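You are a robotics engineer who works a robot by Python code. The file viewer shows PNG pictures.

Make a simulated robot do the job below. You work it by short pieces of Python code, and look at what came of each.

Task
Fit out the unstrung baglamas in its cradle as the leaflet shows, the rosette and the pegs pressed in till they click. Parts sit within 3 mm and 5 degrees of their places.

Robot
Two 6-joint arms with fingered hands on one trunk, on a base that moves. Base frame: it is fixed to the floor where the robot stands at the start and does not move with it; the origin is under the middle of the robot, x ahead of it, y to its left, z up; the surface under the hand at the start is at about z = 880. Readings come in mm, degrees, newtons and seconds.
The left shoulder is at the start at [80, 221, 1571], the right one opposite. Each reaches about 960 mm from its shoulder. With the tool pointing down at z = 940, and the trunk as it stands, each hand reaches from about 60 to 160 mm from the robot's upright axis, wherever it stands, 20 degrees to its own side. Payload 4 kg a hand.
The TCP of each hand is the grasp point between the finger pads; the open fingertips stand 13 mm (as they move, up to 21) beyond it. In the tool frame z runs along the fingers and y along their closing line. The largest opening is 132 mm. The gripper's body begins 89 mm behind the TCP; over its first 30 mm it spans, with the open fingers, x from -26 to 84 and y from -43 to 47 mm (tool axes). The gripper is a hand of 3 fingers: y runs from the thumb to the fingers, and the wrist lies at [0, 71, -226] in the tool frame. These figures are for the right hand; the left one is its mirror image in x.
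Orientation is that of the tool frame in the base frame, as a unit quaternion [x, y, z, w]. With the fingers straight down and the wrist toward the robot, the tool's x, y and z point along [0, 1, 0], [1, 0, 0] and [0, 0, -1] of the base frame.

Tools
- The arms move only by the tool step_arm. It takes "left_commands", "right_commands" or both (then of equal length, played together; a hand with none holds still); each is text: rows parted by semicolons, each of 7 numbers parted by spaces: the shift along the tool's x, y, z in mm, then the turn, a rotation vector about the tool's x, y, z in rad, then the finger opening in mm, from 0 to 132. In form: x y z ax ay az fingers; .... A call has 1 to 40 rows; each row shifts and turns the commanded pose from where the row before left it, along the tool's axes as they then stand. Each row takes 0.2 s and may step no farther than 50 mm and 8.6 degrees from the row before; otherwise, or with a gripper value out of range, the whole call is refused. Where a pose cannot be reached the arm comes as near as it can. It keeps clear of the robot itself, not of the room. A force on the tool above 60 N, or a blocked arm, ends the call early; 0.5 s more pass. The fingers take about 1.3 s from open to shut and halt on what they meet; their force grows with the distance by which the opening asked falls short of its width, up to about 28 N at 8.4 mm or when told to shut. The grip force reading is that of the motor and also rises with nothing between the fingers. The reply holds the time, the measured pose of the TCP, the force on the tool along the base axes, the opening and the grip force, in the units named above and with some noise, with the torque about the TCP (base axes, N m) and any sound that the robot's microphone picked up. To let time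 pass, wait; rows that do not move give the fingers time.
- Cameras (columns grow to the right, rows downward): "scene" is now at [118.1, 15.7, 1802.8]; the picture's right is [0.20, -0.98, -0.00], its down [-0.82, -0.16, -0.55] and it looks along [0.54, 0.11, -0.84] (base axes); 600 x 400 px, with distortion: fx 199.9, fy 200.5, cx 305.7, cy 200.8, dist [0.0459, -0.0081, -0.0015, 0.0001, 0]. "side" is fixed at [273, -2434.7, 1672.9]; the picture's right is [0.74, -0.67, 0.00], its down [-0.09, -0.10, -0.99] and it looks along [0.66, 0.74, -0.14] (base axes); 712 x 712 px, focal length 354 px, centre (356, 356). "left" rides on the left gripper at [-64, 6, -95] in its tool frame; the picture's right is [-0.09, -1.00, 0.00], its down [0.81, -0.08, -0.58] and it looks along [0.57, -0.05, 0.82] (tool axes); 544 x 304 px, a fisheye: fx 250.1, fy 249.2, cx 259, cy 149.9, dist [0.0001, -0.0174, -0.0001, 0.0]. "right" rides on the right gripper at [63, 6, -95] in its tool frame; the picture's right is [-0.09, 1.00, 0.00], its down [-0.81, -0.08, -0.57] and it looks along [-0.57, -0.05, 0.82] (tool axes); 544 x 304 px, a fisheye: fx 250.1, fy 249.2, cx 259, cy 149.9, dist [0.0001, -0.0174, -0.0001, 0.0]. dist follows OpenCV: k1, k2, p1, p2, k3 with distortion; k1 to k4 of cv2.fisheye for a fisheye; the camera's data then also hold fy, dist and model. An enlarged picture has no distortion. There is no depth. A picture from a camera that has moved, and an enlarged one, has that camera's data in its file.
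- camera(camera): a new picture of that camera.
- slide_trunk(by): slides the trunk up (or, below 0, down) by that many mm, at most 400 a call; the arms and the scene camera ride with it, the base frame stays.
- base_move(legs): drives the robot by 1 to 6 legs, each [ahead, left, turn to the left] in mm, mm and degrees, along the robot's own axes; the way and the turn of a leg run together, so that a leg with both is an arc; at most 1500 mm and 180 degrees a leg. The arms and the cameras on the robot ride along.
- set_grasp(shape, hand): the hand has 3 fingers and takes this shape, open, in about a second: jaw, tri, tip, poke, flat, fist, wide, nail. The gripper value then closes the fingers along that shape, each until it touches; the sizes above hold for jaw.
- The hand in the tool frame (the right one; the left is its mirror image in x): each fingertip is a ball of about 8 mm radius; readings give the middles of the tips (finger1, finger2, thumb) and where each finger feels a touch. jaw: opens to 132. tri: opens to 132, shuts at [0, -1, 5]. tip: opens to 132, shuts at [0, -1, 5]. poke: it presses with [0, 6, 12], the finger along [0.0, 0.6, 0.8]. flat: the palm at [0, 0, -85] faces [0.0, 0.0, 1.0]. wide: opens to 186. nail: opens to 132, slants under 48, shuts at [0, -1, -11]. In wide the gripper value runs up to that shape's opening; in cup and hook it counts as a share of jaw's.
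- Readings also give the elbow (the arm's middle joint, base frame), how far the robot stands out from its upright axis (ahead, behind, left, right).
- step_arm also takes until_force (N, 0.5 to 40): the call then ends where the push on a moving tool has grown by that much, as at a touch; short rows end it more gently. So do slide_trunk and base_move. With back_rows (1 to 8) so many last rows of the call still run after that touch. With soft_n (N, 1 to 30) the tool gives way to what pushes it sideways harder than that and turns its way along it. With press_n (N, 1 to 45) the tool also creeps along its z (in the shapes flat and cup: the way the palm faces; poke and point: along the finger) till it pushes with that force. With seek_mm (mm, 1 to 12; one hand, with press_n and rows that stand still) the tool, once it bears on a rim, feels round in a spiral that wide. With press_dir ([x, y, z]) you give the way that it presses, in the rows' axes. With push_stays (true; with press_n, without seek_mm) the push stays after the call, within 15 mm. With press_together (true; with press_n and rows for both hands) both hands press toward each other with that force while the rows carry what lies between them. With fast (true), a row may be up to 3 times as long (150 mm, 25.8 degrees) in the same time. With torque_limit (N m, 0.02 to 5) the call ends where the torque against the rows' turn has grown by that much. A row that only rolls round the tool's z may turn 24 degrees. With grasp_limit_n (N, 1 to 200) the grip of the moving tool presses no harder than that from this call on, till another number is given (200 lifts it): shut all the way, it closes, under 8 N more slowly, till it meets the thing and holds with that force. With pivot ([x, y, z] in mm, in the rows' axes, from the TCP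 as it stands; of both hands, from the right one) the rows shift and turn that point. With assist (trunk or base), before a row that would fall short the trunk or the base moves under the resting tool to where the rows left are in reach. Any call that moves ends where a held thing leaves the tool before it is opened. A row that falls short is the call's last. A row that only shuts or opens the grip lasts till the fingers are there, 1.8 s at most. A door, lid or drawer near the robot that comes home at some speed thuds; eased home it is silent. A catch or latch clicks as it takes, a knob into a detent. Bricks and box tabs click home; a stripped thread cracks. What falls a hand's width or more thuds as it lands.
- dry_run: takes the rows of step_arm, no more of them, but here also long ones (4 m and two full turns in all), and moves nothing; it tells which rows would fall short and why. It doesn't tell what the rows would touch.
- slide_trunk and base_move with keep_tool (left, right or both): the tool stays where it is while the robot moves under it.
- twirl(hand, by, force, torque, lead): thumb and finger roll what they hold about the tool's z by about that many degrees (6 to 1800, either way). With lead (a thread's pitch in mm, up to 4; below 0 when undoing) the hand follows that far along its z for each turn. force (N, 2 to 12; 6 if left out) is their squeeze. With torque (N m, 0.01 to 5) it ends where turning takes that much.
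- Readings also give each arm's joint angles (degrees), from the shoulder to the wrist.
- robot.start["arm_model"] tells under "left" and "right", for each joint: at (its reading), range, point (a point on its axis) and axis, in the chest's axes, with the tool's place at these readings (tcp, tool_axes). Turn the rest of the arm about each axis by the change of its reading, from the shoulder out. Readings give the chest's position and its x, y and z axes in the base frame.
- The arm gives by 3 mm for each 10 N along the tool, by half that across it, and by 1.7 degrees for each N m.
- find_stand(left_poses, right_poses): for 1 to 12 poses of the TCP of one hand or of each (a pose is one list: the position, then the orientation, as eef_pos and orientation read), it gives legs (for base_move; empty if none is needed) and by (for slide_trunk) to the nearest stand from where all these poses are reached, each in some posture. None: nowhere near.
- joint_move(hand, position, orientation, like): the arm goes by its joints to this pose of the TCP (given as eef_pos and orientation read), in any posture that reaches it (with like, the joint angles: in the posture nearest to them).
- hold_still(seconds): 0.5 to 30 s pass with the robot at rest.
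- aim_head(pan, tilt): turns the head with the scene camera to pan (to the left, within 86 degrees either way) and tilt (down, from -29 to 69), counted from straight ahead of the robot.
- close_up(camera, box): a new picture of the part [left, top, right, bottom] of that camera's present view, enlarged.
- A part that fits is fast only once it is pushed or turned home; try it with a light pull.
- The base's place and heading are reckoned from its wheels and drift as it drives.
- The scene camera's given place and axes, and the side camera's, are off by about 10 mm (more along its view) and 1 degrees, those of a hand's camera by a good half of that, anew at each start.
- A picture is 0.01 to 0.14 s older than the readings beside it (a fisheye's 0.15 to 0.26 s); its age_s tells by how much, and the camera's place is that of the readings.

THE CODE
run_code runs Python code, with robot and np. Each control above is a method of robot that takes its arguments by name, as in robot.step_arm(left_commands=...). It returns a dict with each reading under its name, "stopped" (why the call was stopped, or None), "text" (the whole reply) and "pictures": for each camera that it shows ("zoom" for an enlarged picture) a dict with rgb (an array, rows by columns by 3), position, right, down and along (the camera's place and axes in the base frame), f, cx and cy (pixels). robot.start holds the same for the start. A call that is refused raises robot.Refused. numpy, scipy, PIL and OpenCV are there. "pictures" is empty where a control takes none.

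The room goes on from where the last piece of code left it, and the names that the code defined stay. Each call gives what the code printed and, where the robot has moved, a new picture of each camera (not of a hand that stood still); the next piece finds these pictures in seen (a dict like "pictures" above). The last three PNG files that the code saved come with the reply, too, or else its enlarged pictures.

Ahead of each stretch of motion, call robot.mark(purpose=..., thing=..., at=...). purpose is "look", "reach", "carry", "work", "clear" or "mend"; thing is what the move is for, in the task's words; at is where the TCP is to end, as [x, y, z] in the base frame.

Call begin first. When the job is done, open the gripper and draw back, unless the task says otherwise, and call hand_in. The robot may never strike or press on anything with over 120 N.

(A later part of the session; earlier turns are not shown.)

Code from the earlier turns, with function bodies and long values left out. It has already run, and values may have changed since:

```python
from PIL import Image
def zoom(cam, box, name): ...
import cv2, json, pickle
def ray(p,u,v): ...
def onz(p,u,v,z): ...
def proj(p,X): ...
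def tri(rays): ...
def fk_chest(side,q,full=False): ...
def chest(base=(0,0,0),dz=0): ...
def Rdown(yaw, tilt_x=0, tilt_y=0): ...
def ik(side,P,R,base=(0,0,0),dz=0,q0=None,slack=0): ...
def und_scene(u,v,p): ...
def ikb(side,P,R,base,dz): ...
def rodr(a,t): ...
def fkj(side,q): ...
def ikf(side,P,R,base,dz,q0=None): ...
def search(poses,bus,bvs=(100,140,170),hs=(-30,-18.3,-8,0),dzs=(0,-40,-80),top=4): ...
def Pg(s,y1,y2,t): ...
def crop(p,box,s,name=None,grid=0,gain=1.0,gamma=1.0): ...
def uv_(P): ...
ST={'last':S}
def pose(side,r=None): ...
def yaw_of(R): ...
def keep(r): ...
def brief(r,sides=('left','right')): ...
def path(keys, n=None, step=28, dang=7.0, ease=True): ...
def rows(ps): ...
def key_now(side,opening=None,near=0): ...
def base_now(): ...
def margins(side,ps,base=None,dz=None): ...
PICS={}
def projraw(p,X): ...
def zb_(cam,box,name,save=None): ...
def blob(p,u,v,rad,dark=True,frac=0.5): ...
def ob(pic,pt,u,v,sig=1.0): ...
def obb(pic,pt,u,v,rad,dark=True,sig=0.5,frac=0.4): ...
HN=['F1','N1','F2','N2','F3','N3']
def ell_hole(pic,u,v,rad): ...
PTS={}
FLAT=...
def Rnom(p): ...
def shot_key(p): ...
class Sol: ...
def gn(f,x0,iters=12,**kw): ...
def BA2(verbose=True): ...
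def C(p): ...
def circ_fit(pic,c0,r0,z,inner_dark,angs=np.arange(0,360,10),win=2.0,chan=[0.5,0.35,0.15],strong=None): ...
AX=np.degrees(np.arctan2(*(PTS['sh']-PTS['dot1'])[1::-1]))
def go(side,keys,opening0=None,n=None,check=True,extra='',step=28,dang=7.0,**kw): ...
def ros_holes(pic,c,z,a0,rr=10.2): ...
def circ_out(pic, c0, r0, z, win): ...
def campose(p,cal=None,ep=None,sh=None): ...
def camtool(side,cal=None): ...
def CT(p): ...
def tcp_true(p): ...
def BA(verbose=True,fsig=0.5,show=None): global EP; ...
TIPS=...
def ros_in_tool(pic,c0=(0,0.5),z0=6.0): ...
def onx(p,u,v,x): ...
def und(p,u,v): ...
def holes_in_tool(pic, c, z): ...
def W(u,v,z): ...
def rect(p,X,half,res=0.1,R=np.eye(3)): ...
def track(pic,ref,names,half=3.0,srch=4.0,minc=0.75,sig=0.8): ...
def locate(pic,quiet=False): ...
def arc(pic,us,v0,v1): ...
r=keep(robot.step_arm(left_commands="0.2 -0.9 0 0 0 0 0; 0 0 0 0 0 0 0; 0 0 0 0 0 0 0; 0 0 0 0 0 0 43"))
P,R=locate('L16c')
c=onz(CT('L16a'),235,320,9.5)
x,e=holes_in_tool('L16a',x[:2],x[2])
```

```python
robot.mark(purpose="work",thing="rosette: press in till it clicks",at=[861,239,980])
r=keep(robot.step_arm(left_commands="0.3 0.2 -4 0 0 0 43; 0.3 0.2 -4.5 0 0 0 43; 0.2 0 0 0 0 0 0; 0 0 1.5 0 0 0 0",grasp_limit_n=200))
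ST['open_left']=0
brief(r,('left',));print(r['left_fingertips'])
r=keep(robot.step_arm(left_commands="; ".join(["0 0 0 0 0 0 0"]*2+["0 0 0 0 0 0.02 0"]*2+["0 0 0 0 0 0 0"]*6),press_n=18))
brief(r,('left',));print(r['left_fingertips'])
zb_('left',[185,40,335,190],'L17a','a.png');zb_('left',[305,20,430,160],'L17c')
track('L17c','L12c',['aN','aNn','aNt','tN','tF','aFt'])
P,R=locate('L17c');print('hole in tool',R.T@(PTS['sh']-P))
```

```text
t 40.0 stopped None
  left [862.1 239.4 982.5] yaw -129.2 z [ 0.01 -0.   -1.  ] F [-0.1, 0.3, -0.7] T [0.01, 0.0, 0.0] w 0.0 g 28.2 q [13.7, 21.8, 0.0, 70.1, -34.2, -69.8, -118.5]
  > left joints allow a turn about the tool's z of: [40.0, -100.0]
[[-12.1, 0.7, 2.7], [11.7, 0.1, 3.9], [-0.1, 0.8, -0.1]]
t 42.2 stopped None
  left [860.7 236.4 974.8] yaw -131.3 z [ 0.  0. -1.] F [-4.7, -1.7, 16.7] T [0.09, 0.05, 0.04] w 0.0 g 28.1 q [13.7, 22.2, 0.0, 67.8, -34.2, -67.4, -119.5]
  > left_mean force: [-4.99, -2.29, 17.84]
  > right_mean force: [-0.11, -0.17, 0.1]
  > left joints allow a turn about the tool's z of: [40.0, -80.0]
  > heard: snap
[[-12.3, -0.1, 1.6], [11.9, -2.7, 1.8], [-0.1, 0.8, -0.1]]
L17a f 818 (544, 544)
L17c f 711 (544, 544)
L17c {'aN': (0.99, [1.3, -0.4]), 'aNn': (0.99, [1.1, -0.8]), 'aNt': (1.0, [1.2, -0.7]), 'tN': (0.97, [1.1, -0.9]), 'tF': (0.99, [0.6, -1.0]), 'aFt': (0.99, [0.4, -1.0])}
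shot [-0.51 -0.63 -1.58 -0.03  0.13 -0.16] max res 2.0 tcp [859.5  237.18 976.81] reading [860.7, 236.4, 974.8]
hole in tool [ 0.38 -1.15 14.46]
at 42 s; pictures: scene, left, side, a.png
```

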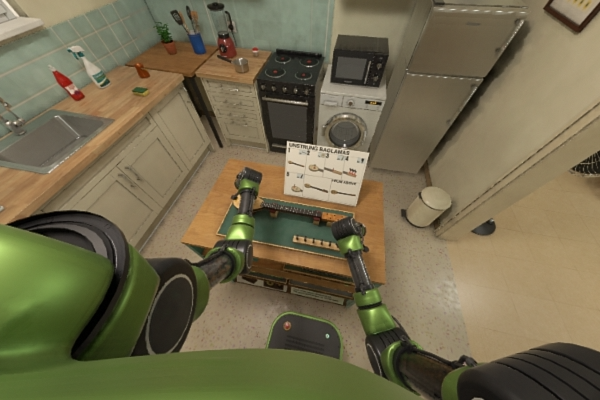

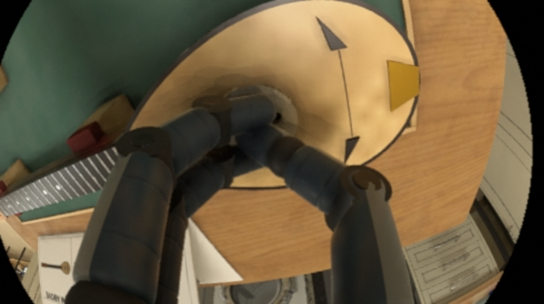

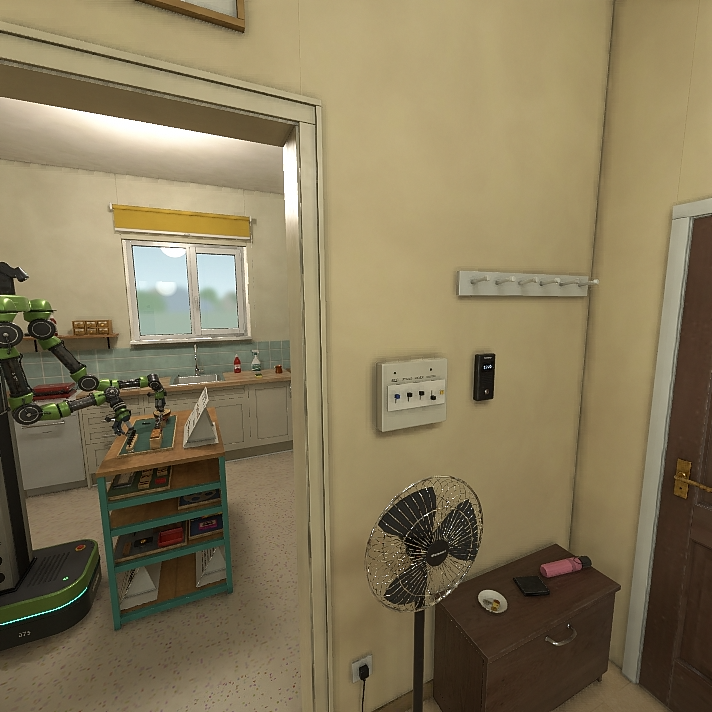

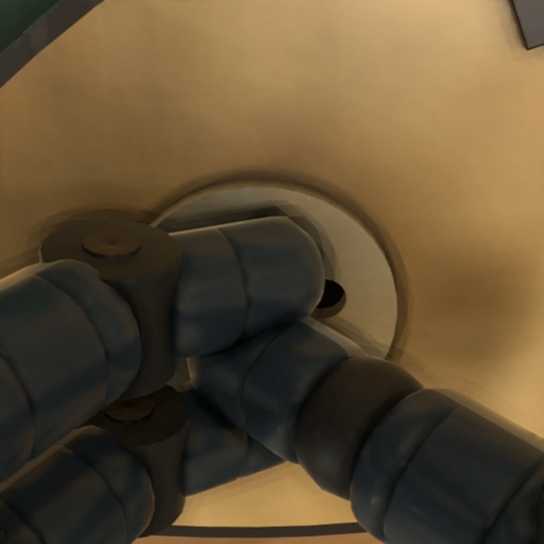

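```python
robot.mark(purpose="clear",thing="rosette",at=[848,241,1012])
r=go('left',[((859.5,237.5,988),-131,0,0,4),((848,241,1012),-129,0,0,34)],step=12)
zb_('left',[200,40,310,150],'L18a','a.png');zb_('left',[285,5,400,130],'L18c','b.png')
track('L18c','L12c',['aN','aNn','aNt','tN','tF','aFt'])
P,R=locate('L18c');X=R.T@(PTS['sh']+[0,0,2.5]-P);print('hole in tool',X)
ROSA=21
x,e=holes_in_tool('L18a',X[:2],X[2]);x,e=holes_in_tool('L18a',x[:2],x[2]);print(x,e,'world',P+R@x[:3],'hole',PTS['sh'],'pattern',((yaw_of(R)+90-ROSA-x[5]-AX+22.5)%45-22.5))
```

```text
t 43.9 stopped None
  left [ 848.2  242.6 1004.1] yaw -129.0 z [-0. -0. -1.] F [0.7, -1.4, -0.3] T [-0.01, 0.01, -0.03] w 34.0 g 0.1 q [14.0, 19.6, 0.0, 76.7, -33.3, -73.7, -121.7]
  > left joints allow a turn about the tool's z of: [40.0, -90.0]
  rows 6 min margin 40.0 err [ 0.2  1.6 -7.9] tips [[-11.7, 24.8, 5.7], [12.8, 25.0, 5.4], [-0.3, -26.0, 4.2]]
L18a f 1126 (544, 544)
L18c f 796 (544, 544)
L18c {'aN': (0.99, [0.0, 0.6]), 'aNn': (0.99, [-0.3, 0.4]), 'aNt': (0.99, [-0.2, 0.4]), 'tN': (0.99, [-0.3, 0.6]), 'tF': (0.99, [0.0, 0.7])}
shot [-0.25  0.29  0.27 -0.   -0.05  0.04] max res 1.3 tcp [ 847.97  242.57 1004.1 ] reading [848.2, 242.6, 1004.1]
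hole in tool [12.77 -4.36 39.24]
[12.35 -3.66 37.35  0.08 -0.1   0.42] 0.05250212024600387 world [859.84 237.55 966.75] hole [860.6  237.83 962.36] pattern 2.1736687972049538
at 44 s; pictures: scene, left, side, a.png, b.png
```

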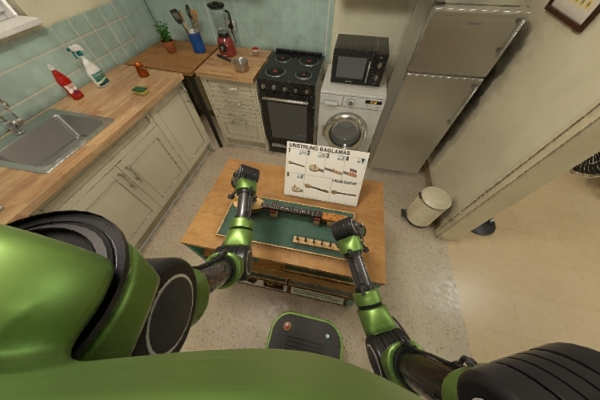

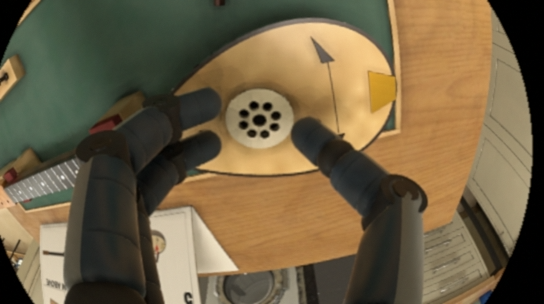

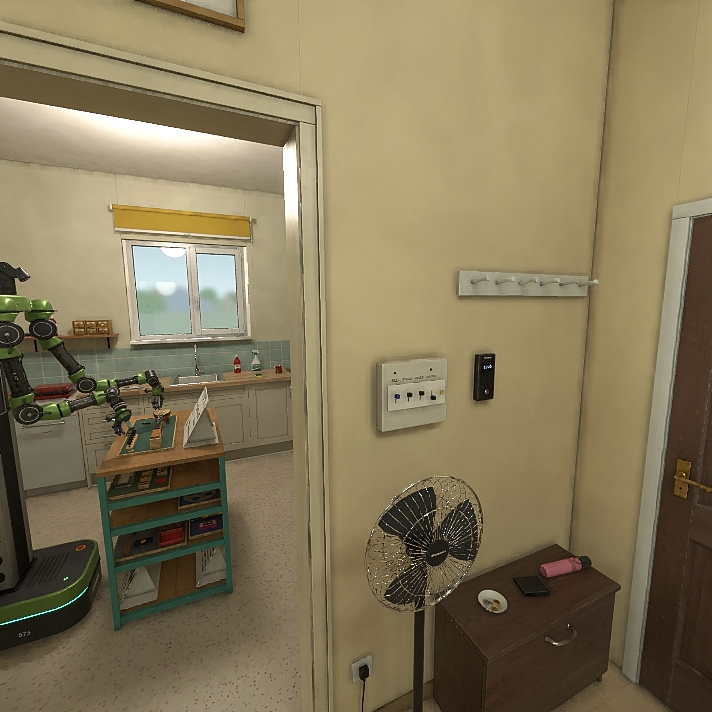

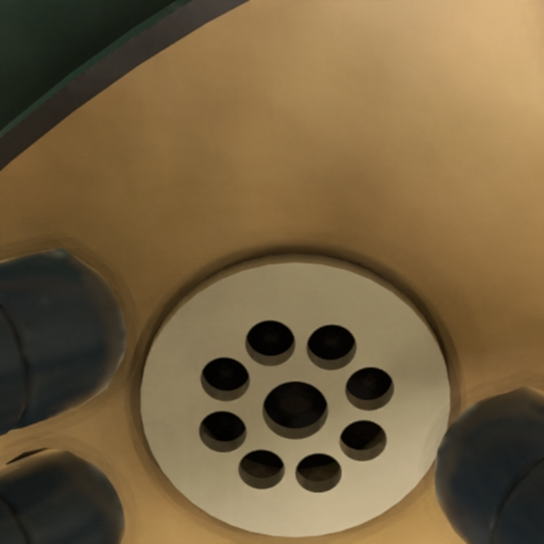

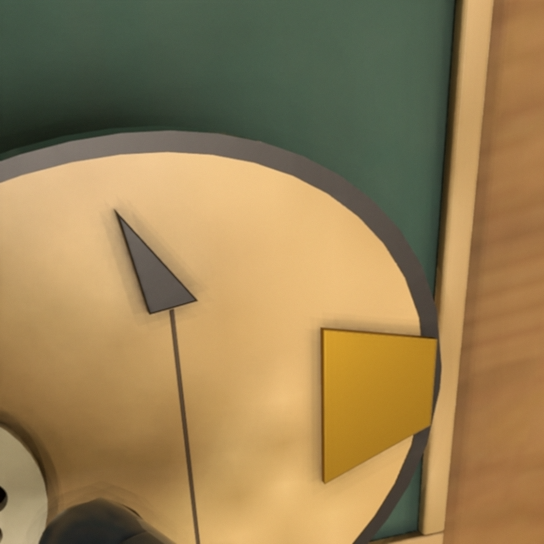

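```python
NUT=np.mean([PTS[n] for n in ('nA','nB','nC','nD')],0);d=PTS['nA']+PTS['nB']-PTS['nC']-PTS['nD'];YN=np.degrees(np.arctan2(d[1],d[0]))+90
print(NUT,YN,np.linalg.norm(d)/2)
robot.mark(purpose="reach",thing="nut",at=list(map(float,(NUT+[0,0,5]).round(1))))
r=keep(robot.set_grasp(shape="tip",hand="right"));ST['open_right']=132
brief(r,('right',));print(r['right_fingertips'])
r=go('right',[((578,-216,984),YN,0,0,60),(NUT+[-2,-1,66],YN,0,0,13)],n=7)
```

```text
[ 591.1  -224.15  901.97] 114.88119377093471 30.221410433376253
t 44.8 stopped None
  right [ 568.2 -208.9  989.3] yaw 115.0 z [ 0. -0. -1.] F [0.3, 0.3, 0.4] T [-0.02, -0.01, -0.03] w 129.3 g 0.0 q [-25.4, 0.0, 0.0, 99.6, -37.9, -86.0, -109.8]
[[11.8, 71.3, 5.9], [-12.8, 70.2, 6.2], [0.2, -72.3, 3.5]]
t 47.6 stopped None
  right [ 587.6 -227.4  969.5] yaw 115.0 z [ 0. -0. -1.] F [0.6, -0.7, -1.7] T [0.02, 0.0, -0.01] w 12.9 g 0.1 q [-22.6, 2.7, 0.0, 93.1, -37.6, -81.4, -109.7]
  > right joints allow a turn about the tool's z of: [60.0, -50.0]
  rows 7 min margin 29.0 err [-1.5  -2.25  1.53] tips [[11.9, 13.9, 5.4], [-11.4, 14.5, 5.9], [0.4, -15.1, 4.6]]
at 48 s; pictures: scene, right, side
```

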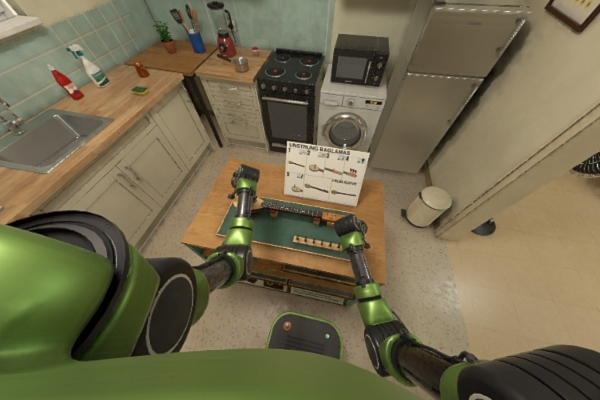

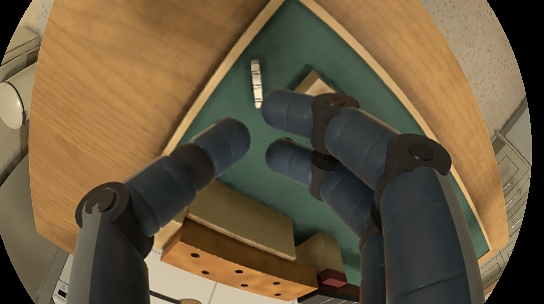

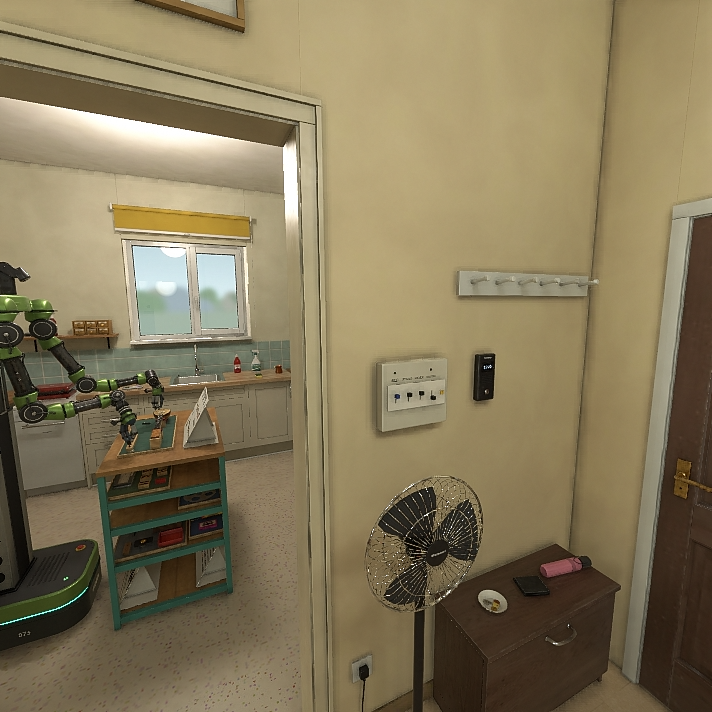

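```python
zb_('right',[225,45,345,165],'R4a','a.png')
zb_('right',[170,75,450,215],'R4c','b.png')
zb_('right',[160,215,350,304],'R4b','c.png');
```

```text
R4a f 1023 (544, 544)
R4c f 390 (544, 544)
R4b f 582 (544, 544)
at 48 s; pictures: a.png, b.png, c.png
```

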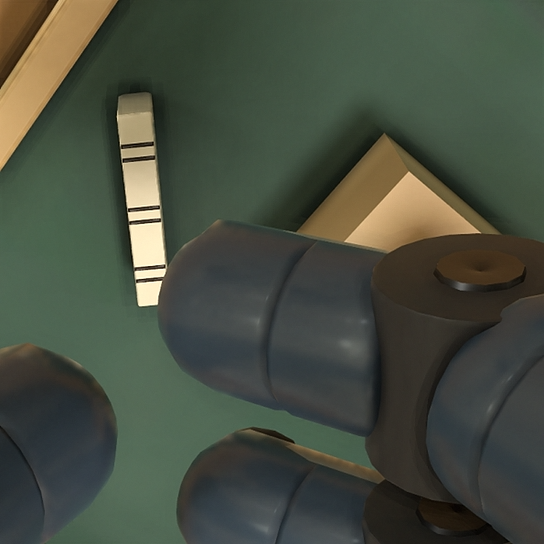

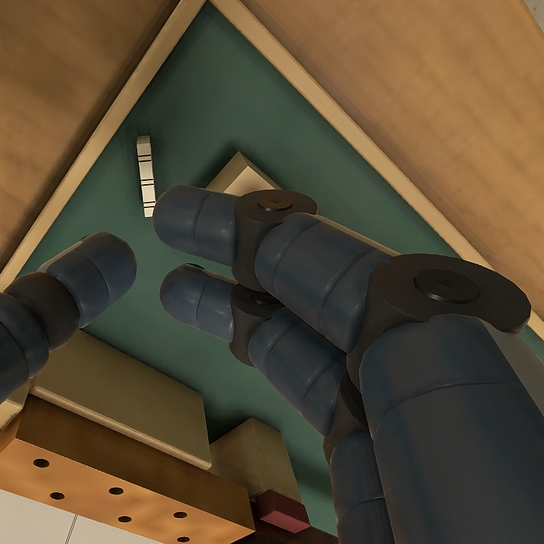

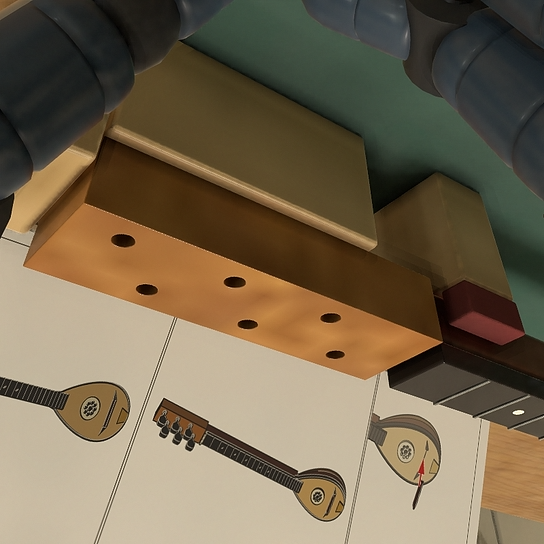

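```python
for n,uv in zip(HN,[(335,354),(331,318),(247,324),(235,282),(147,289),(123,240)]): obb('R4b',n,*uv,17)
obb('R4b','dot1',518,412,9,False)
ob('R4b','hFN',442,343);ob('R4b','hFF',366,379);ob('R4b','hEN',85,203);ob('R4b','hEF',23,266);ob('R4b','fbF',388,387,1.5)
ob('R4a','nB',138,306);ob('R4a','nC',116.5,113,1.5);ob('R4a','nD',153,110.5,1.5);ob('R4a','rkRN',408,171);ob('R4a','rkRNb',385,133)
# groove middles on the nut
for n,a,b_,c in [('g1',(138,186.5),(124,163.5),(138,145.5)),('g2',(141,201),(126,179),(139,158)),('g3',(148.5,247.5),(135.5,230),(143.5,208.5)),('g4',(150.5,260.5),(139,244),(145.5,221))]:
    ob('R1a',n,*a,0.8);ob('R2a',n,*b_,0.8);ob('R4a',n,*c,0.8)
FLAT.append((['g1','g2','g3','g4','nA','nB','nC','nD'],0.15))
TIPS+=[('R4a','right',0,[(158,315),(172,262),(170,355)]),('R4a','right',1,[(176,510),(186,468),(205,447)]),('R4a','right',2,[(117,435),(108,395),(105,478),(75,362)])]
BA(verbose=True,show=['nA','nB','nC','nD','rkRF','rkRN','rkRNb','F1','N1','F3','N3','fbF','fbN','hFF','hFN'])
print('DIP',onx(CT('R4a'),480,267,21),'PIP',onx(CT('R4c'),448,284,22.5))
print('rim',[uv_(onz(C('R4c'),*uv,895.5)) for uv in [(207,2),(100,152),(8,288)]])
print('thumb pts',[onx(CT('R4c'),*uv,0) for uv in [(105,265),(42,305)]])
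```

```text
cost 110.7 n 841 EP [-0.36 -0.49 -0.32] Rb 9.66 FS [-0.05  0.09  0.01 -0.11] [0.48 0.48 0.36 0.46]
scene [ -3.43  -6.61 -25.98   0.67   0.21  -0.73] +- [3.51 4.78 5.16 0.26 0.19 0.1 ]
side [ -9.87  -0.08 -25.59  -0.16   0.49   0.73] +- [6.82 4.99 6.96 0.14 0.15 0.26]
left [ 1.75  3.33  4.2  -0.12  0.12  0.2 ] +- [0.32 0.43 1.12 0.17 0.13 0.1 ]
right [ 0.09  0.06 20.58  0.    0.3   0.27] +- [0.34 0.51 1.15 0.18 0.17 0.12]
{('L2c', 0): [0.1, -0.1, -0.2], ('L2c', 1): [-0.3, -0.0, -1.7], ('L2c', 2): [0.1, 0.1, -0.2, -0.1], ('L3c', 0): [0.2, -0.5, 0.2], ('L3c', 1): [0.5, 0.7, -0.5], ('L3c', 2): [-0.8, -0.8, -1.2, -0.5], ('L4c', 0): [0.7, 0.1, 0.6], ('L4c', 1): [-0.3, -0.2, -1.0], ('L4c', 2): [0.2, 0.6, 0.1, -0.3], ('R2c', 0): [-0.7, -1.0, -0.9], ('R2c', 1): [-0.1, -0.1, -1.1], ('R2c', 2): [-0.5, -0.2, -1.1, -0.3], ('R4a', 0): [1.8, 0.7, 1.9], ('R4a', 1): [2.5, 1.9, 1.0], ('R4a', 2): [3.0, 2.7, 2.6, 1.3]}
{('left', 0.0): [0.8, -0.6, -0.5, 0.0, 0.0, 0.0], ('left', 6.8): [0.3, -0.5, 0.4, 0.0, -0.0, 0.0], ('left', 10.5): [-0.9, 0.7, 0.3, -0.0, -0.0, -0.0], ('right', 0.0): [0.9, -0.9, -0.9, 0.0, 0.0, 0.0], ('right', 6.8): [-0.4, -0.8, 0.2, 0.0, -0.0, -0.1], ('right', 10.5): [-1.0, -0.8, -0.4, -0.0, -0.1, 0.2], ('scene', 0.0): [0.1, -0.1, -0.1, -0.0, 0.0, 0.0], ('scene', 6.8): [-0.0, -0.1, -0.0, 0.0, -0.0, 0.0], ('scene', 10.5): [-0.1, 0.1, 0.1, -0.0, -0.0, -0.1], ('left', 12.8): [-0.2, -1.1, -0.4, 0.0, 0.0, -0.0], ('left', 14.2): [0.0, 0.1, -0.4, -0.0, 0.0, -0.0], ('left', 17.6): [0.2, 0.2, 0.6, -0.0, -0.0, 0.0], ('left', 31.2): [0.4, 0.3, 0.1, -0.0, 0.0, -0.0], ('left', 32.6): [0.3, -0.4, -0.7, 0.0, 0.0, -0.0], ('left', 34.2): [0.3, 0.1, 0.3, 0.0, 0.0, 0.0], ('left', 34.8): [-0.4, 0.5, -0.5, -0.0, -0.0, 0.0], ('left', 36.9): [0.8, 0.5, 0.1, 0.0, -0.0, 0.0], ('left',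 42.2): [-0.2, -0.7, -1.1, -0.0, 0.1, -0.1], ('left', 43.9): [-0.0, 0.4, 0.8, -0.0, -0.1, 0.1], ('right', 47.6): [0.7, 0.7, 0.2, 0.0, 0.1, -0.1]}
nA [ 604.52 -216.37  898.16] uv [-15.52 641.63] +- [0.73 0.58 1.15]
nB [ 606.46 -220.92  898.16] uv [-19.22 644.9 ] +- [0.73 0.58 1.15]
nC [ 579.18 -233.55  898.16] uv [-39.78 622.97] +- [0.71 0.59 1.15]
nD [ 577.14 -228.97  898.16] uv [-36.07 619.61] +- [0.71 0.59 1.15]
rkRF [ 599.57 -202.24  905.04] uv [ -3.66 632.49] +- [0.69 0.57 1.03]
rkRN [ 571.15 -192.99  905.04] uv [ -3.81 602.62] +- [0.66 0.57 1.03]
rkRNb [ 571.09 -192.87  887.38] uv [ -3.71 602.53] +- [0.71 0.6  1.3 ]
F1 [ 748.22 -149.63  957.07] uv [ 92.94 757.05] +- [0.64 0.53 1.  ]
N1 [ 723.36 -161.57  957.1 ] uv [ 73.81 737.2 ] +- [0.64 0.53 0.98]
F3 [ 724.74 -221.91  957.08] uv [ 16.97 757.46] +- [0.68 0.59 1.01]
N3 [ 699.7  -233.81  957.23] uv [ -2.19 737.43] +- [0.71 0.58 1.  ]
fbF [ 761.01 -122.9   959.71] uv [122.32 760.79] +- [0.68 0.55 1.03]
fbN [ 734.62 -114.74  959.55] uv [121.79 733.19] +- [0.69 0.57 1.09]
hFF [ 764.72 -130.39  956.99] uv [116.38 766.66] +- [0.67 0.55 1.01]
hFN [ 727.49 -118.07  957.2 ] uv [116.39 727.46] +- [0.67 0.53 0.99]
DIP [ 21.    25.42 -12.45] PIP [ 22.5   37.13 -41.9 ]
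rim [array([-47.99, 575.13, 895.5 ]), array([-48.51, 634.86, 895.5 ]), array([-47.33, 715.56, 895.5 ])]
thumb pts [array([  0.  , -10.43,   4.59]), array([  0.  , -23.38,  -9.95])]
at 48 s; pictures: none, as the robot has not moved
```

```python
TIPS[:]=[t for t in TIPS if t[0]!='R4a']
BA(verbose=False,show=['nA','rkRF','rkRNb','F1','fbF'])
def overlay(pic,name,s=1):
    p=CT(pic);im=p['rgb'].copy();side=p['cam']
    for c in p['state'][side+'_fingertips']:
        c=np.array(c);d=c-p['position'];d/=np.linalg.norm(d);a=np.cross(d,[0,1,0]);a/=np.linalg.norm(a);b=np.cross(d,a)
        for t in np.radians(np.arange(0,360,10)):
            uv=proj(p,c+8.3*(np.cos(t)*a+np.sin(t)*b));cv2.circle(im,(int(round(uv[0])),int(round(uv[1]))),1,(255,255,0),-1)
    Image.fromarray(im).save(name)
zb_('right',[195,80,325,200],'R4d');overlay('R4d','a.png');overlay('R2c','b.png');overlay('L18a','c.png')
print(camtool('right'))
```

```text
cost 71.1 n 831 EP [-0.6  -0.35 -0.3 ] Rb 8.55 FS [-0.07  0.08  0.32 -0.06] [0.48 0.48 0.36 0.46]
scene [ -3.28  -6.38 -31.1    0.74   0.18  -0.79] +- [3.52 4.78 5.18 0.26 0.19 0.1 ]
side [ -9.53  -4.66 -27.46  -0.09   0.44   0.58] +- [6.8  4.98 6.97 0.14 0.15 0.26]
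left [ 1.74  3.7  -0.97 -0.29  0.13  0.14] +- [0.33 0.42 1.15 0.17 0.13 0.09]
right [ 0.17  0.43 16.71 -0.16  0.28  0.15] +- [0.36 0.52 1.14 0.19 0.17 0.12]
nA [ 603.35 -216.19  901.87] uv [-15.72 640.46] +- [0.73 0.59 1.14]
rkRF [ 598.33 -202.07  908.77] uv [ -3.88 631.27] +- [0.69 0.57 1.02]
rkRNb [ 569.89 -192.75  890.96] uv [ -3.97 601.35] +- [0.71 0.61 1.29]
F1 [ 746.89 -149.1   961.21] uv [ 93.03 755.62] +- [0.65 0.53 1.  ]
fbF [ 759.64 -122.32  963.89] uv [122.45 759.31] +- [0.69 0.55 1.03]
R4d f 995 (544, 544)
(array([ 53.56,   5.24, -81.58]), array([[-0.09, -0.81, -0.58],
       [ 1.  , -0.08, -0.05],
       [-0.01, -0.58,  0.82]]))
at 48 s; pictures: a.png, b.png, c.png
```

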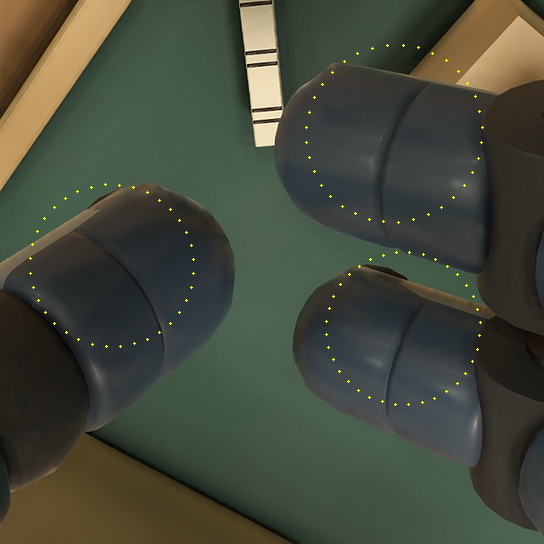

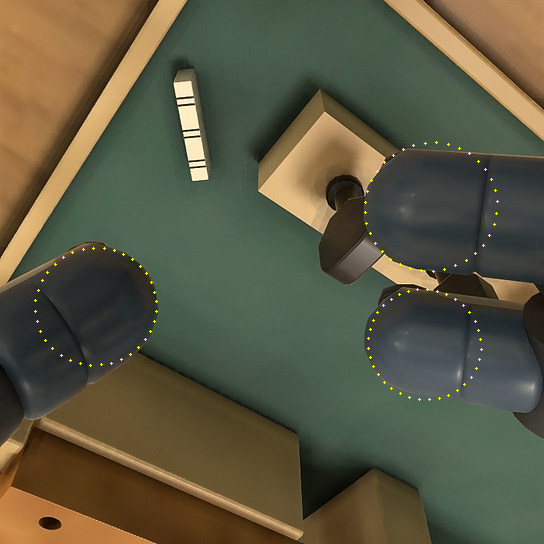

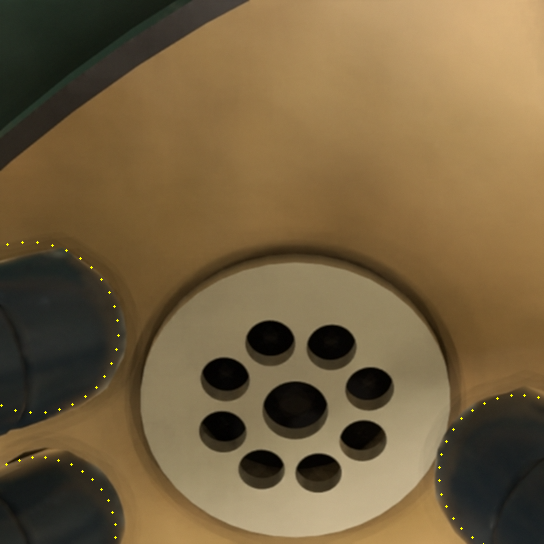

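```python
AX=np.degrees(np.arctan2(*(PTS['F1']-PTS['F3'])[1::-1]));U=np.array([np.cos(np.radians(AX)),np.sin(np.radians(AX)),0]);V=np.array([U[1],-U[0],0]);print(AX)
def W(u,v,z): return u*U+v*V+np.array([0,0,z])
for n in ['nA','nB','nC','nD','rkRF','rkRN','rkLF','rkLN','rkRNb','fbF','fbN','hFF','hFN','hEF','hEN']+HN: print(n,uv_(PTS[n]))
print('rim',[uv_(onz(C('R4c'),*uv,z)) for z in (895,) for uv in [(207,2),(100,152),(8,288)]])
def boxd(Pw,lo,hi):
    Q=np.stack([Pw@U,Pw@V,Pw[...,2]],-1);d=np.maximum(np.maximum(lo-Q,Q-hi),0);return np.linalg.norm(d,axis=-1)
def hand_spheres(w):
    y=w/2+8;o=[]
    for x in (12,-12):
        ch=[(np.array([x,y,5.2]),8.2),(np.array([x,y+14.7-0.045*(w-6),-12.5]),8.8),(np.array([x,y+26.4-0.1*(w-6),-42]),10.3)]
        for (a,ra),(b,rb) in zip(ch,ch[1:]):
            for t in np.linspace(0,1,14): o.append((*(a+(b-a)*t),ra+(rb-ra)*t,0 if x>0 else 1))
    ch=[(np.array([0,-y-1,4.4]),8.2),(np.array([0,-y-14,-10]),8.8),(np.array([0,-y-36,-36]),10.5)]
    for (a,ra),(b,rb) in zip(ch,ch[1:]):
        for t in np.linspace(0,1,14): o.append((*(a+(b-a)*t),ra+(rb-ra)*t,2))
    return np.array(o)
rk=uv_(PTS['rkRF']);ZF=891.4
OBST={'rack':(np.array([rk[0],rk[1]-30,ZF]),np.array([rk[0]+240,rk[1],rk[2]])),'peg6':(np.array([rk[0]+16.5,rk[1]-25,rk[2]+13]),np.array([rk[0]+23.5,rk[1]-5,rk[2]+35])),'rim':(np.array([-55,500,880]),np.array([-48.3,800,895.5]))}
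def clear(P,R,w,obst=OBST):
    S_=hand_spheres(w);Pw=P+S_[:,:3]@R.T
    return {k:[float((boxd(Pw[S_[:,4]==i],*b)-S_[S_[:,4]==i,3]).min().round(1)) for i in range(3)] for k,b in obst.items()}
NUT=np.mean([PTS[n] for n in ('nA','nB','nC','nD')],0);d=PTS['nA']+PTS['nB']-PTS['nC']-PTS['nD'];YN=np.degrees(np.arctan2(d[1],d[0]))+90;print(NUT,uv_(NUT),YN)
for tilt in (0,8,14):
  for s in (0,2.5,6,9,12):
    R=Rdown(YN,-tilt,0);R0=Rdown(YN)
    for w in (9,):
        S_=hand_spheres(w);th=R@S_[S_[:,4]==2][0,:3];f1=R@S_[0,:3]*0.5+R@S_[28,:3]*0.5
        P=NUT+R0[:,0]*s-(th+f1)/2;P[2]=NUT[2]-th[2]
        print(tilt,s,w,'finger above top',round((P+f1)[2]-NUT[2],1),clear(P,R,w))
```

```text
72.09011383054265
nA [-20.17 640.6  901.87]
nB [-23.9  643.86 901.87]
nC [-44.37 621.77 901.88]
nD [-40.65 618.42 901.88]
rkRF [ -8.28 631.48 908.77]
rkRN [ -8.3  601.56 908.76]
rkLF [231.72 631.43 908.77]
rkLN [231.81 601.22 908.76]
rkRNb [ -8.15 601.55 890.96]
fbF [117.21 760.45 963.89]
fbN [116.82 732.82 963.64]
hFF [111.25 766.32 961.15]
hFN [111.44 727.05 961.28]
hEF [-24.11 766.04 961.3 ]
hEN [-24.   726.71 961.22]
F1 [ 87.81 756.55 961.21]
N1 [ 68.76 736.58 961.17]
F2 [ 49.72 756.52 961.22]
N2 [ 30.71 736.61 961.16]
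F3 [ 11.74 756.55 961.19]
N3 [ -7.36 736.39 961.28]
rim [array([-51.96, 573.53, 895.  ]), array([-52.79, 634.96, 895.  ]), array([-51.97, 718.19, 895.  ])]
[ 590.65 -224.81  901.87] [-32.28 631.16 901.87] 114.86386298500031
0 0 9 finger above top -0.8 {'rack': [6.6, -7.0, 26.4], 'peg6': [12.8, -5.3, 47.3], 'rim': [10.1, 26.0, 0.9]}
0 2.5 9 finger above top -0.8 {'rack': [8.1, -5.6, 27.7], 'peg6': [15.1, -3.8, 48.4], 'rim': [8.5, 24.3, -0.2]}
0 6 9 finger above top -0.8 {'rack': [10.2, -3.6, 29.6], 'peg6': [18.4, -1.5, 50.2], 'rim': [6.3, 22.0, -1.4]}
0 9 9 finger above top -0.8 {'rack': [12.3, -1.9, 31.5], 'peg6': [21.3, 0.5, 51.8], 'rim': [4.4, 20.0, -1.8]}
0 12 9 finger above top -0.8 {'rack': [14.6, -0.2, 33.5], 'peg6': [24.2, 2.5, 53.5], 'rim': [2.6, 18.0, -1.8]}
8 0 9 finger above top 2.8 {'rack': [10.4, -4.2, 26.3], 'peg6': [17.1, 0.7, 47.3], 'rim': [11.5, 26.7, 0.9]}
8 2.5 9 finger above top 2.8 {'rack': [12.0, -2.7, 27.6], 'peg6': [19.1, 2.4, 48.4], 'rim': [10.0, 25.1, -0.2]}
8 6 9 finger above top 2.8 {'rack': [14.1, -0.6, 29.6], 'peg6': [22.0, 4.7, 50.1], 'rim': [8.0, 22.8, -1.4]}
8 9 9 finger above top 2.8 {'rack': [16.0, 1.3, 31.4], 'peg6': [24.6, 6.6, 51.7], 'rim': [6.3, 20.8, -1.8]}
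8 12 9 finger above top 2.8 {'rack': [17.9, 3.1, 33.4], 'peg6': [27.3, 8.6, 53.4], 'rim': [4.8, 18.9, -1.8]}
14 0 9 finger above top 5.5 {'rack': [12.7, -2.6, 26.2], 'peg6': [20.8, 4.6, 47.1], 'rim': [12.7, 27.4, 1.0]}
14 2.5 9 finger above top 5.5 {'rack': [14.2, -1.0, 27.4], 'peg6': [22.6, 6.3, 48.2], 'rim': [11.3, 25.8, -0.1]}
14 6 9 finger above top 5.5 {'rack': [16.5, 1.2, 29.4], 'peg6': [25.2, 8.7, 49.9], 'rim': [9.5, 23.5, -1.3]}
14 9 9 finger above top 5.5 {'rack': [18.4, 3.1, 31.3], 'peg6': [27.6, 10.7, 51.6], 'rim': [8.1, 21.7, -1.8]}
14 12 9 finger above top 5.5 {'rack': [20.3, 5.0, 33.3], 'peg6': [30.1, 12.7, 53.3], 'rim': [6.7, 19.8, -1.8]}
at 48 s; pictures: none, as the robot has not moved
```

```python
zb_('scene',[205,222,232,242],'C4r','a.png')
_=crop(PICS['L12c'],(300,440,420,540),6,'b.png',grid=10,gamma=0.7)
_=crop(PICS['zh'],(400,190,540,300),5,'c.png',grid=10,gamma=0.8)
OBST['rim']=(np.array([-58.5,500,880]),np.array([-52.4,800,896]))
OBST['head']=(np.array([-33,720,890]),np.array([112,770,961.3]))
A_=Rdown(YN)[:,0];N_=Rdown(YN)[:,1]
for s in (36,40,44,48,52):
  for dy in (-12,0,12):
    R=Rdown(YN+dy,-7,0);S_=hand_spheres(10);th=R@S_[S_[:,4]==2][0,:3];f1=R@(S_[0,:3]+S_[28,:3])*0.5
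    P=NUT-A_*s-(th+f1)/2;P[2]=NUT[2]-th[2]
    print(s,dy,{k:min(v) for k,v in clear(P,R,10).items()})
for a in (24.5,10,0,-10,-20,-27):
    R=Rdown(YN+22);P=NUT+A_*a+[0,0,5]-R@np.array([-12,14.5,5.2]);print(a,{k:min(v) for k,v in clear(P,R,13).items()})
```

```text
C4r f 3258 (396, 600)
36 -12 {'rack': -1.2, 'peg6': -4.8, 'rim': 18.8, 'head': 30.2}
36 0 {'rack': -2.6, 'peg6': -7.7, 'rim': 21.4, 'head': 19.2}
36 12 {'rack': -3.1, 'peg6': -1.8, 'rim': 25.1, 'head': 9.3}
40 -12 {'rack': 1.5, 'peg6': -1.9, 'rim': 20.7, 'head': 26.4}
40 0 {'rack': 0.0, 'peg6': -5.6, 'rim': 23.5, 'head': 15.4}
40 12 {'rack': -0.5, 'peg6': -4.2, 'rim': 27.3, 'head': 5.8}
44 -12 {'rack': 4.3, 'peg6': 1.4, 'rim': 22.5, 'head': 22.5}
44 0 {'rack': 2.7, 'peg6': -2.7, 'rim': 25.5, 'head': 11.6}
44 12 {'rack': 2.0, 'peg6': -4.4, 'rim': 29.5, 'head': 2.7}
48 -12 {'rack': 7.0, 'peg6': 5.0, 'rim': 24.4, 'head': 18.7}
48 0 {'rack': 5.3, 'peg6': 0.2, 'rim': 27.5, 'head': 7.9}
48 12 {'rack': 4.6, 'peg6': -2.2, 'rim': 31.7, 'head': -0.3}
52 -12 {'rack': 9.8, 'peg6': 8.8, 'rim': 26.3, 'head': 14.9}
52 0 {'rack': 8.0, 'peg6': 3.4, 'rim': 29.5, 'head': 4.4}
52 12 {'rack': 7.1, 'peg6': 0.7, 'rim': 33.9, 'head': -3.2}
24.5 {'rack': 29.1, 'peg6': 39.5, 'rim': 3.2, 'head': 65.6}
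10 {'rack': 19.9, 'peg6': 27.7, 'rim': 2.9, 'head': 51.1}
0 {'rack': 13.5, 'peg6': 20.8, 'rim': 2.7, 'head': 41.1}
-10 {'rack': 7.2, 'peg6': 14.1, 'rim': 3.9, 'head': 31.2}
-20 {'rack': 4.2, 'peg6': 7.5, 'rim': 7.2, 'head': 21.2}
-27 {'rack': 6.2, 'peg6': 3.4, 'rim': 10.7, 'head': 14.3}
at 48 s; pictures: a.png, b.png, c.png
```

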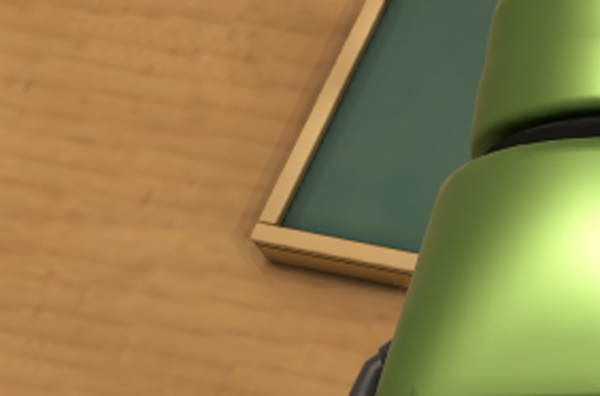

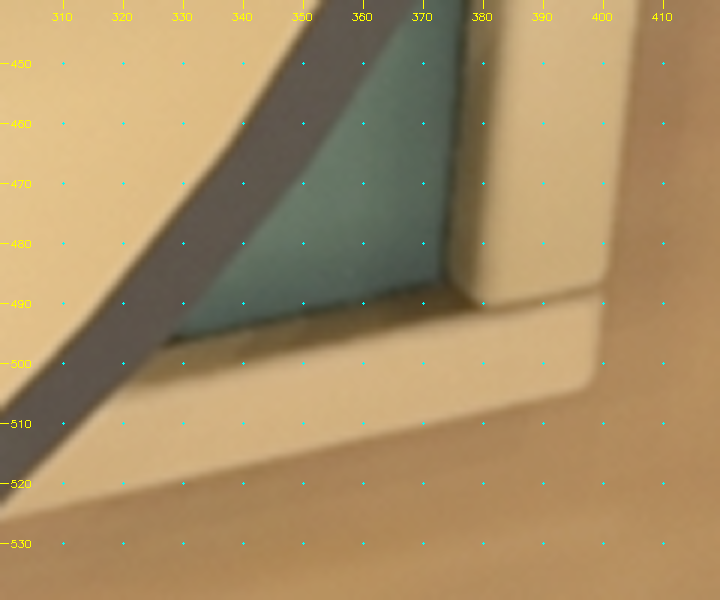

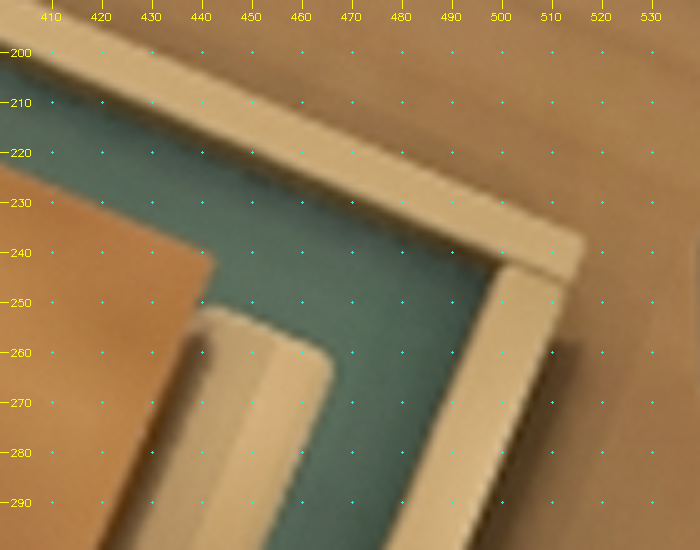

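```python
OBST['rim']=(np.array([-58.5,500,880]),np.array([-52.4,800,895]))
def still(w,n=2): return '; '+'; '.join(['0 0 0 0 0 0 %.1f'%w]*n)
YP=YN+22;RP=Rdown(YP);T2=np.array([-12,14.3,5.2])
Pst=NUT+A_*26+[0,0,7.5]-RP@T2;print(Pst)
robot.mark(purpose="reach",thing="nut: get behind it to slide it out from beside the peg rack",at=list(map(float,Pst.round(1))))
ST['open_right']=13
r=go('right',[(Pst+[4,2,28],YP-4,0,0,13),(Pst,YP,0,0,13)],step=16,extra=still(13))
zb_('right',[170,75,450,215],'R5c','b.png')
zb_('right',[195,95,325,215],'R5a','a.png');overlay('R5a','c.png')
```

```text
[ 569.29 -254.27  914.57]
t 49.4 stopped None
  right [ 572.4 -253.7  912.3] yaw 136.4 z [-0.  0. -1.] F [-0.6, 0.0, 0.5] T [0.01, 0.01, 0.0] w 13.5 g 0.1 q [-16.2, -2.4, 0.0, 89.6, -29.8, -58.7, -129.4]
  > left_mean force: [-0.24, -0.45, 0.31]
  > right_mean force: [0.14, 0.01, -0.21]
  > right joints allow a turn about the tool's z of: [100.0, -30.0]
  rows 7 min margin 34.0 err [ 3.11  0.57 -2.27] tips [[11.9, 13.9, 5.4], [-11.4, 14.5, 5.9], [0.1, -16.7, 4.1]]
R5c f 390 (544, 544)
R5a f 999 (544, 544)
at 49 s; pictures: scene, right, side, b.png, a.png, c.png
```

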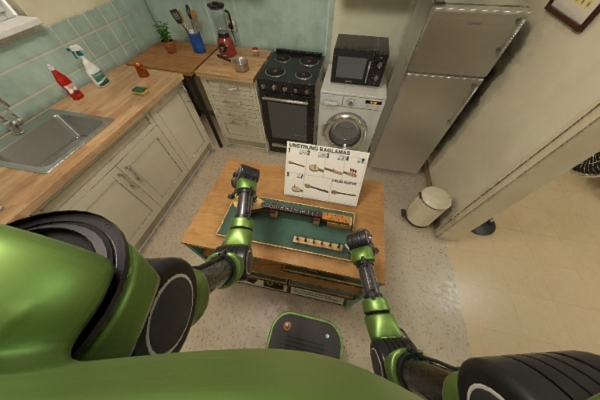

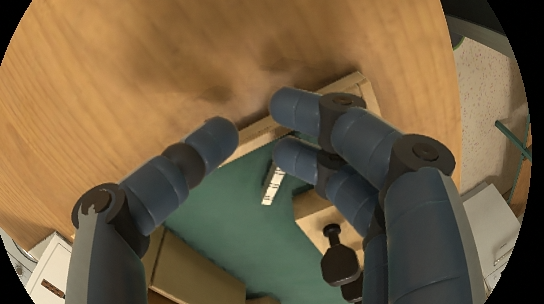

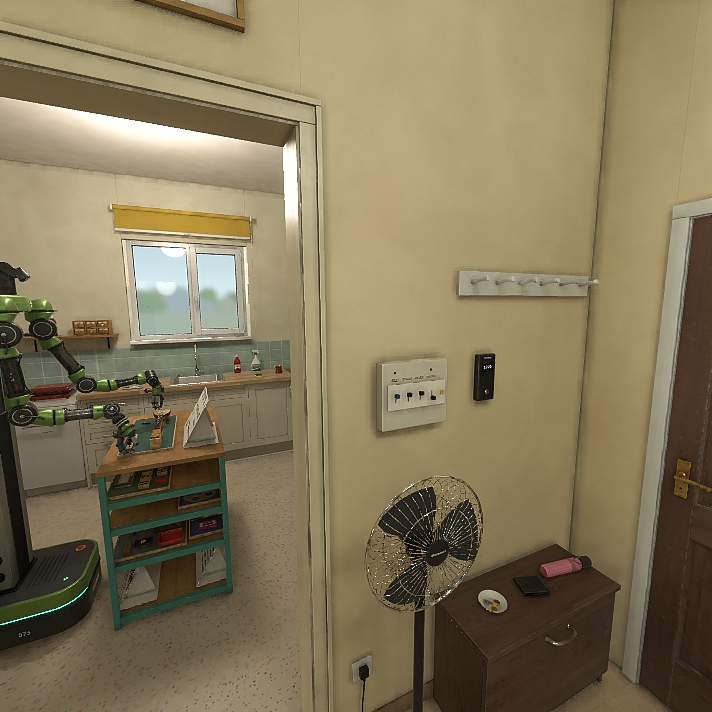

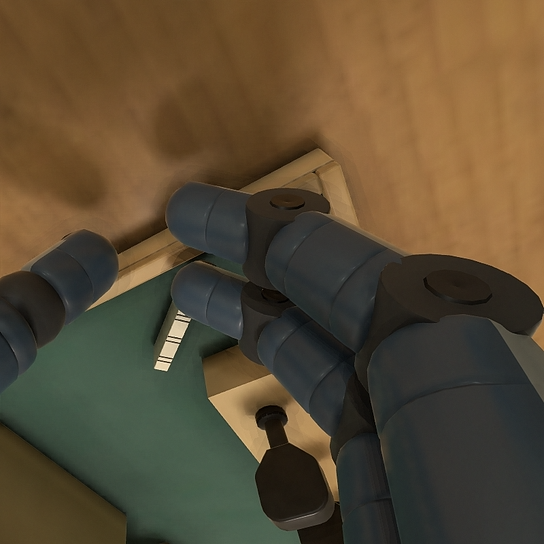

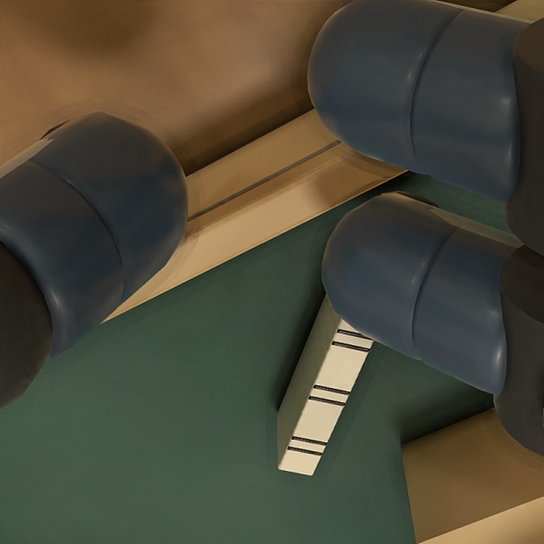

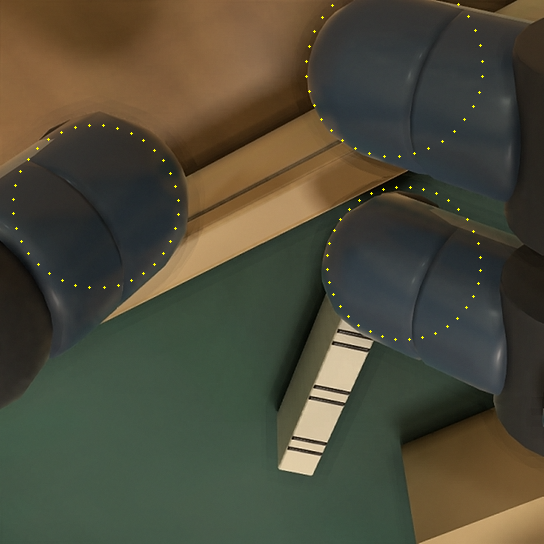

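```python
_=crop(PICS['R5a'],(260,310,440,544),4,'a.png',grid=20)
for n,uv in [('g1',(355,334.5)),('g2',(351,346.5)),('g3',(333,390)),('g4',(328,402)),('nB',(278.5,470)),('nA',(312.5,475.5))]: ob('R5a',n,*uv,0.9)
ob('R5c','rkRF',208,398,1.0)
TIPS+=[('R5a','right',0,[(307,75),(318,33),(320,118),(345,143)]),('R5a','right',1,[(322,268),(333,228),(332,303),(355,203)]),('R5a','right',2,[(188,200),(177,158),(178,240),(145,128)])]
BA(verbose=False,show=['nA','nB','nC','nD','rkRF','F1'])
NUT=np.mean([PTS[n] for n in ('nA','nB','nC','nD')],0);d=PTS['nA']+PTS['nB']-PTS['nC']-PTS['nD'];YN=np.degrees(np.arctan2(d[1],d[0]))+90
A_=Rdown(YN)[:,0];N_=Rdown(YN)[:,1]
P,R=tcp_true('R5a');print(P,YN)
F2=P+R@np.array([-11.8,14.2,5.4]);print('finger2 a,n,up',(F2-NUT)@A_,(F2-NUT)@N_,(F2-NUT)[2])
```

```text
cost 77.8 n 863 EP [-0.4  -0.43 -0.29] Rb 8.65 FS [-0.06  0.08  0.29  0.01] [0.48 0.48 0.36 0.46]
scene [ -3.24  -6.38 -30.6    0.74   0.18  -0.81] +- [3.5  4.76 5.14 0.26 0.19 0.1 ]
side [ -9.84  -4.54 -25.93  -0.07   0.42   0.54] +- [6.72 4.95 6.74 0.13 0.15 0.24]
left [ 1.74  3.66 -0.59 -0.29  0.13  0.13] +- [0.33 0.42 1.03 0.17 0.13 0.09]
right [-0.07  0.38 16.74 -0.2   0.28  0.1 ] +- [0.33 0.41 1.07 0.17 0.17 0.11]
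nA [ 603.82 -216.26  901.41] uv [-20.09 641.06] +- [0.62 0.52 0.94]
nB [ 605.82 -220.74  901.46] uv [-23.74 644.34] +- [0.63 0.52 0.94]
nC [ 578.49 -233.49  901.45] uv [-44.27 622.26] +- [0.61 0.52 0.95]
nD [ 576.44 -228.91  901.45] uv [-40.55 618.9 ] +- [0.61 0.52 0.95]
rkRF [ 598.73 -202.11  908.55] uv [ -8.19 631.87] +- [0.6  0.51 0.9 ]
F1 [ 747.14 -149.04  961.05] uv [ 87.94 756.76] +- [0.59 0.48 0.89]
[ 570.6  -254.36  912.94] 114.90421748340476
finger2 a,n,up 25.316878362656237 -0.5579202867607961 6.130221947652558
at 49 s; pictures: a.png
```

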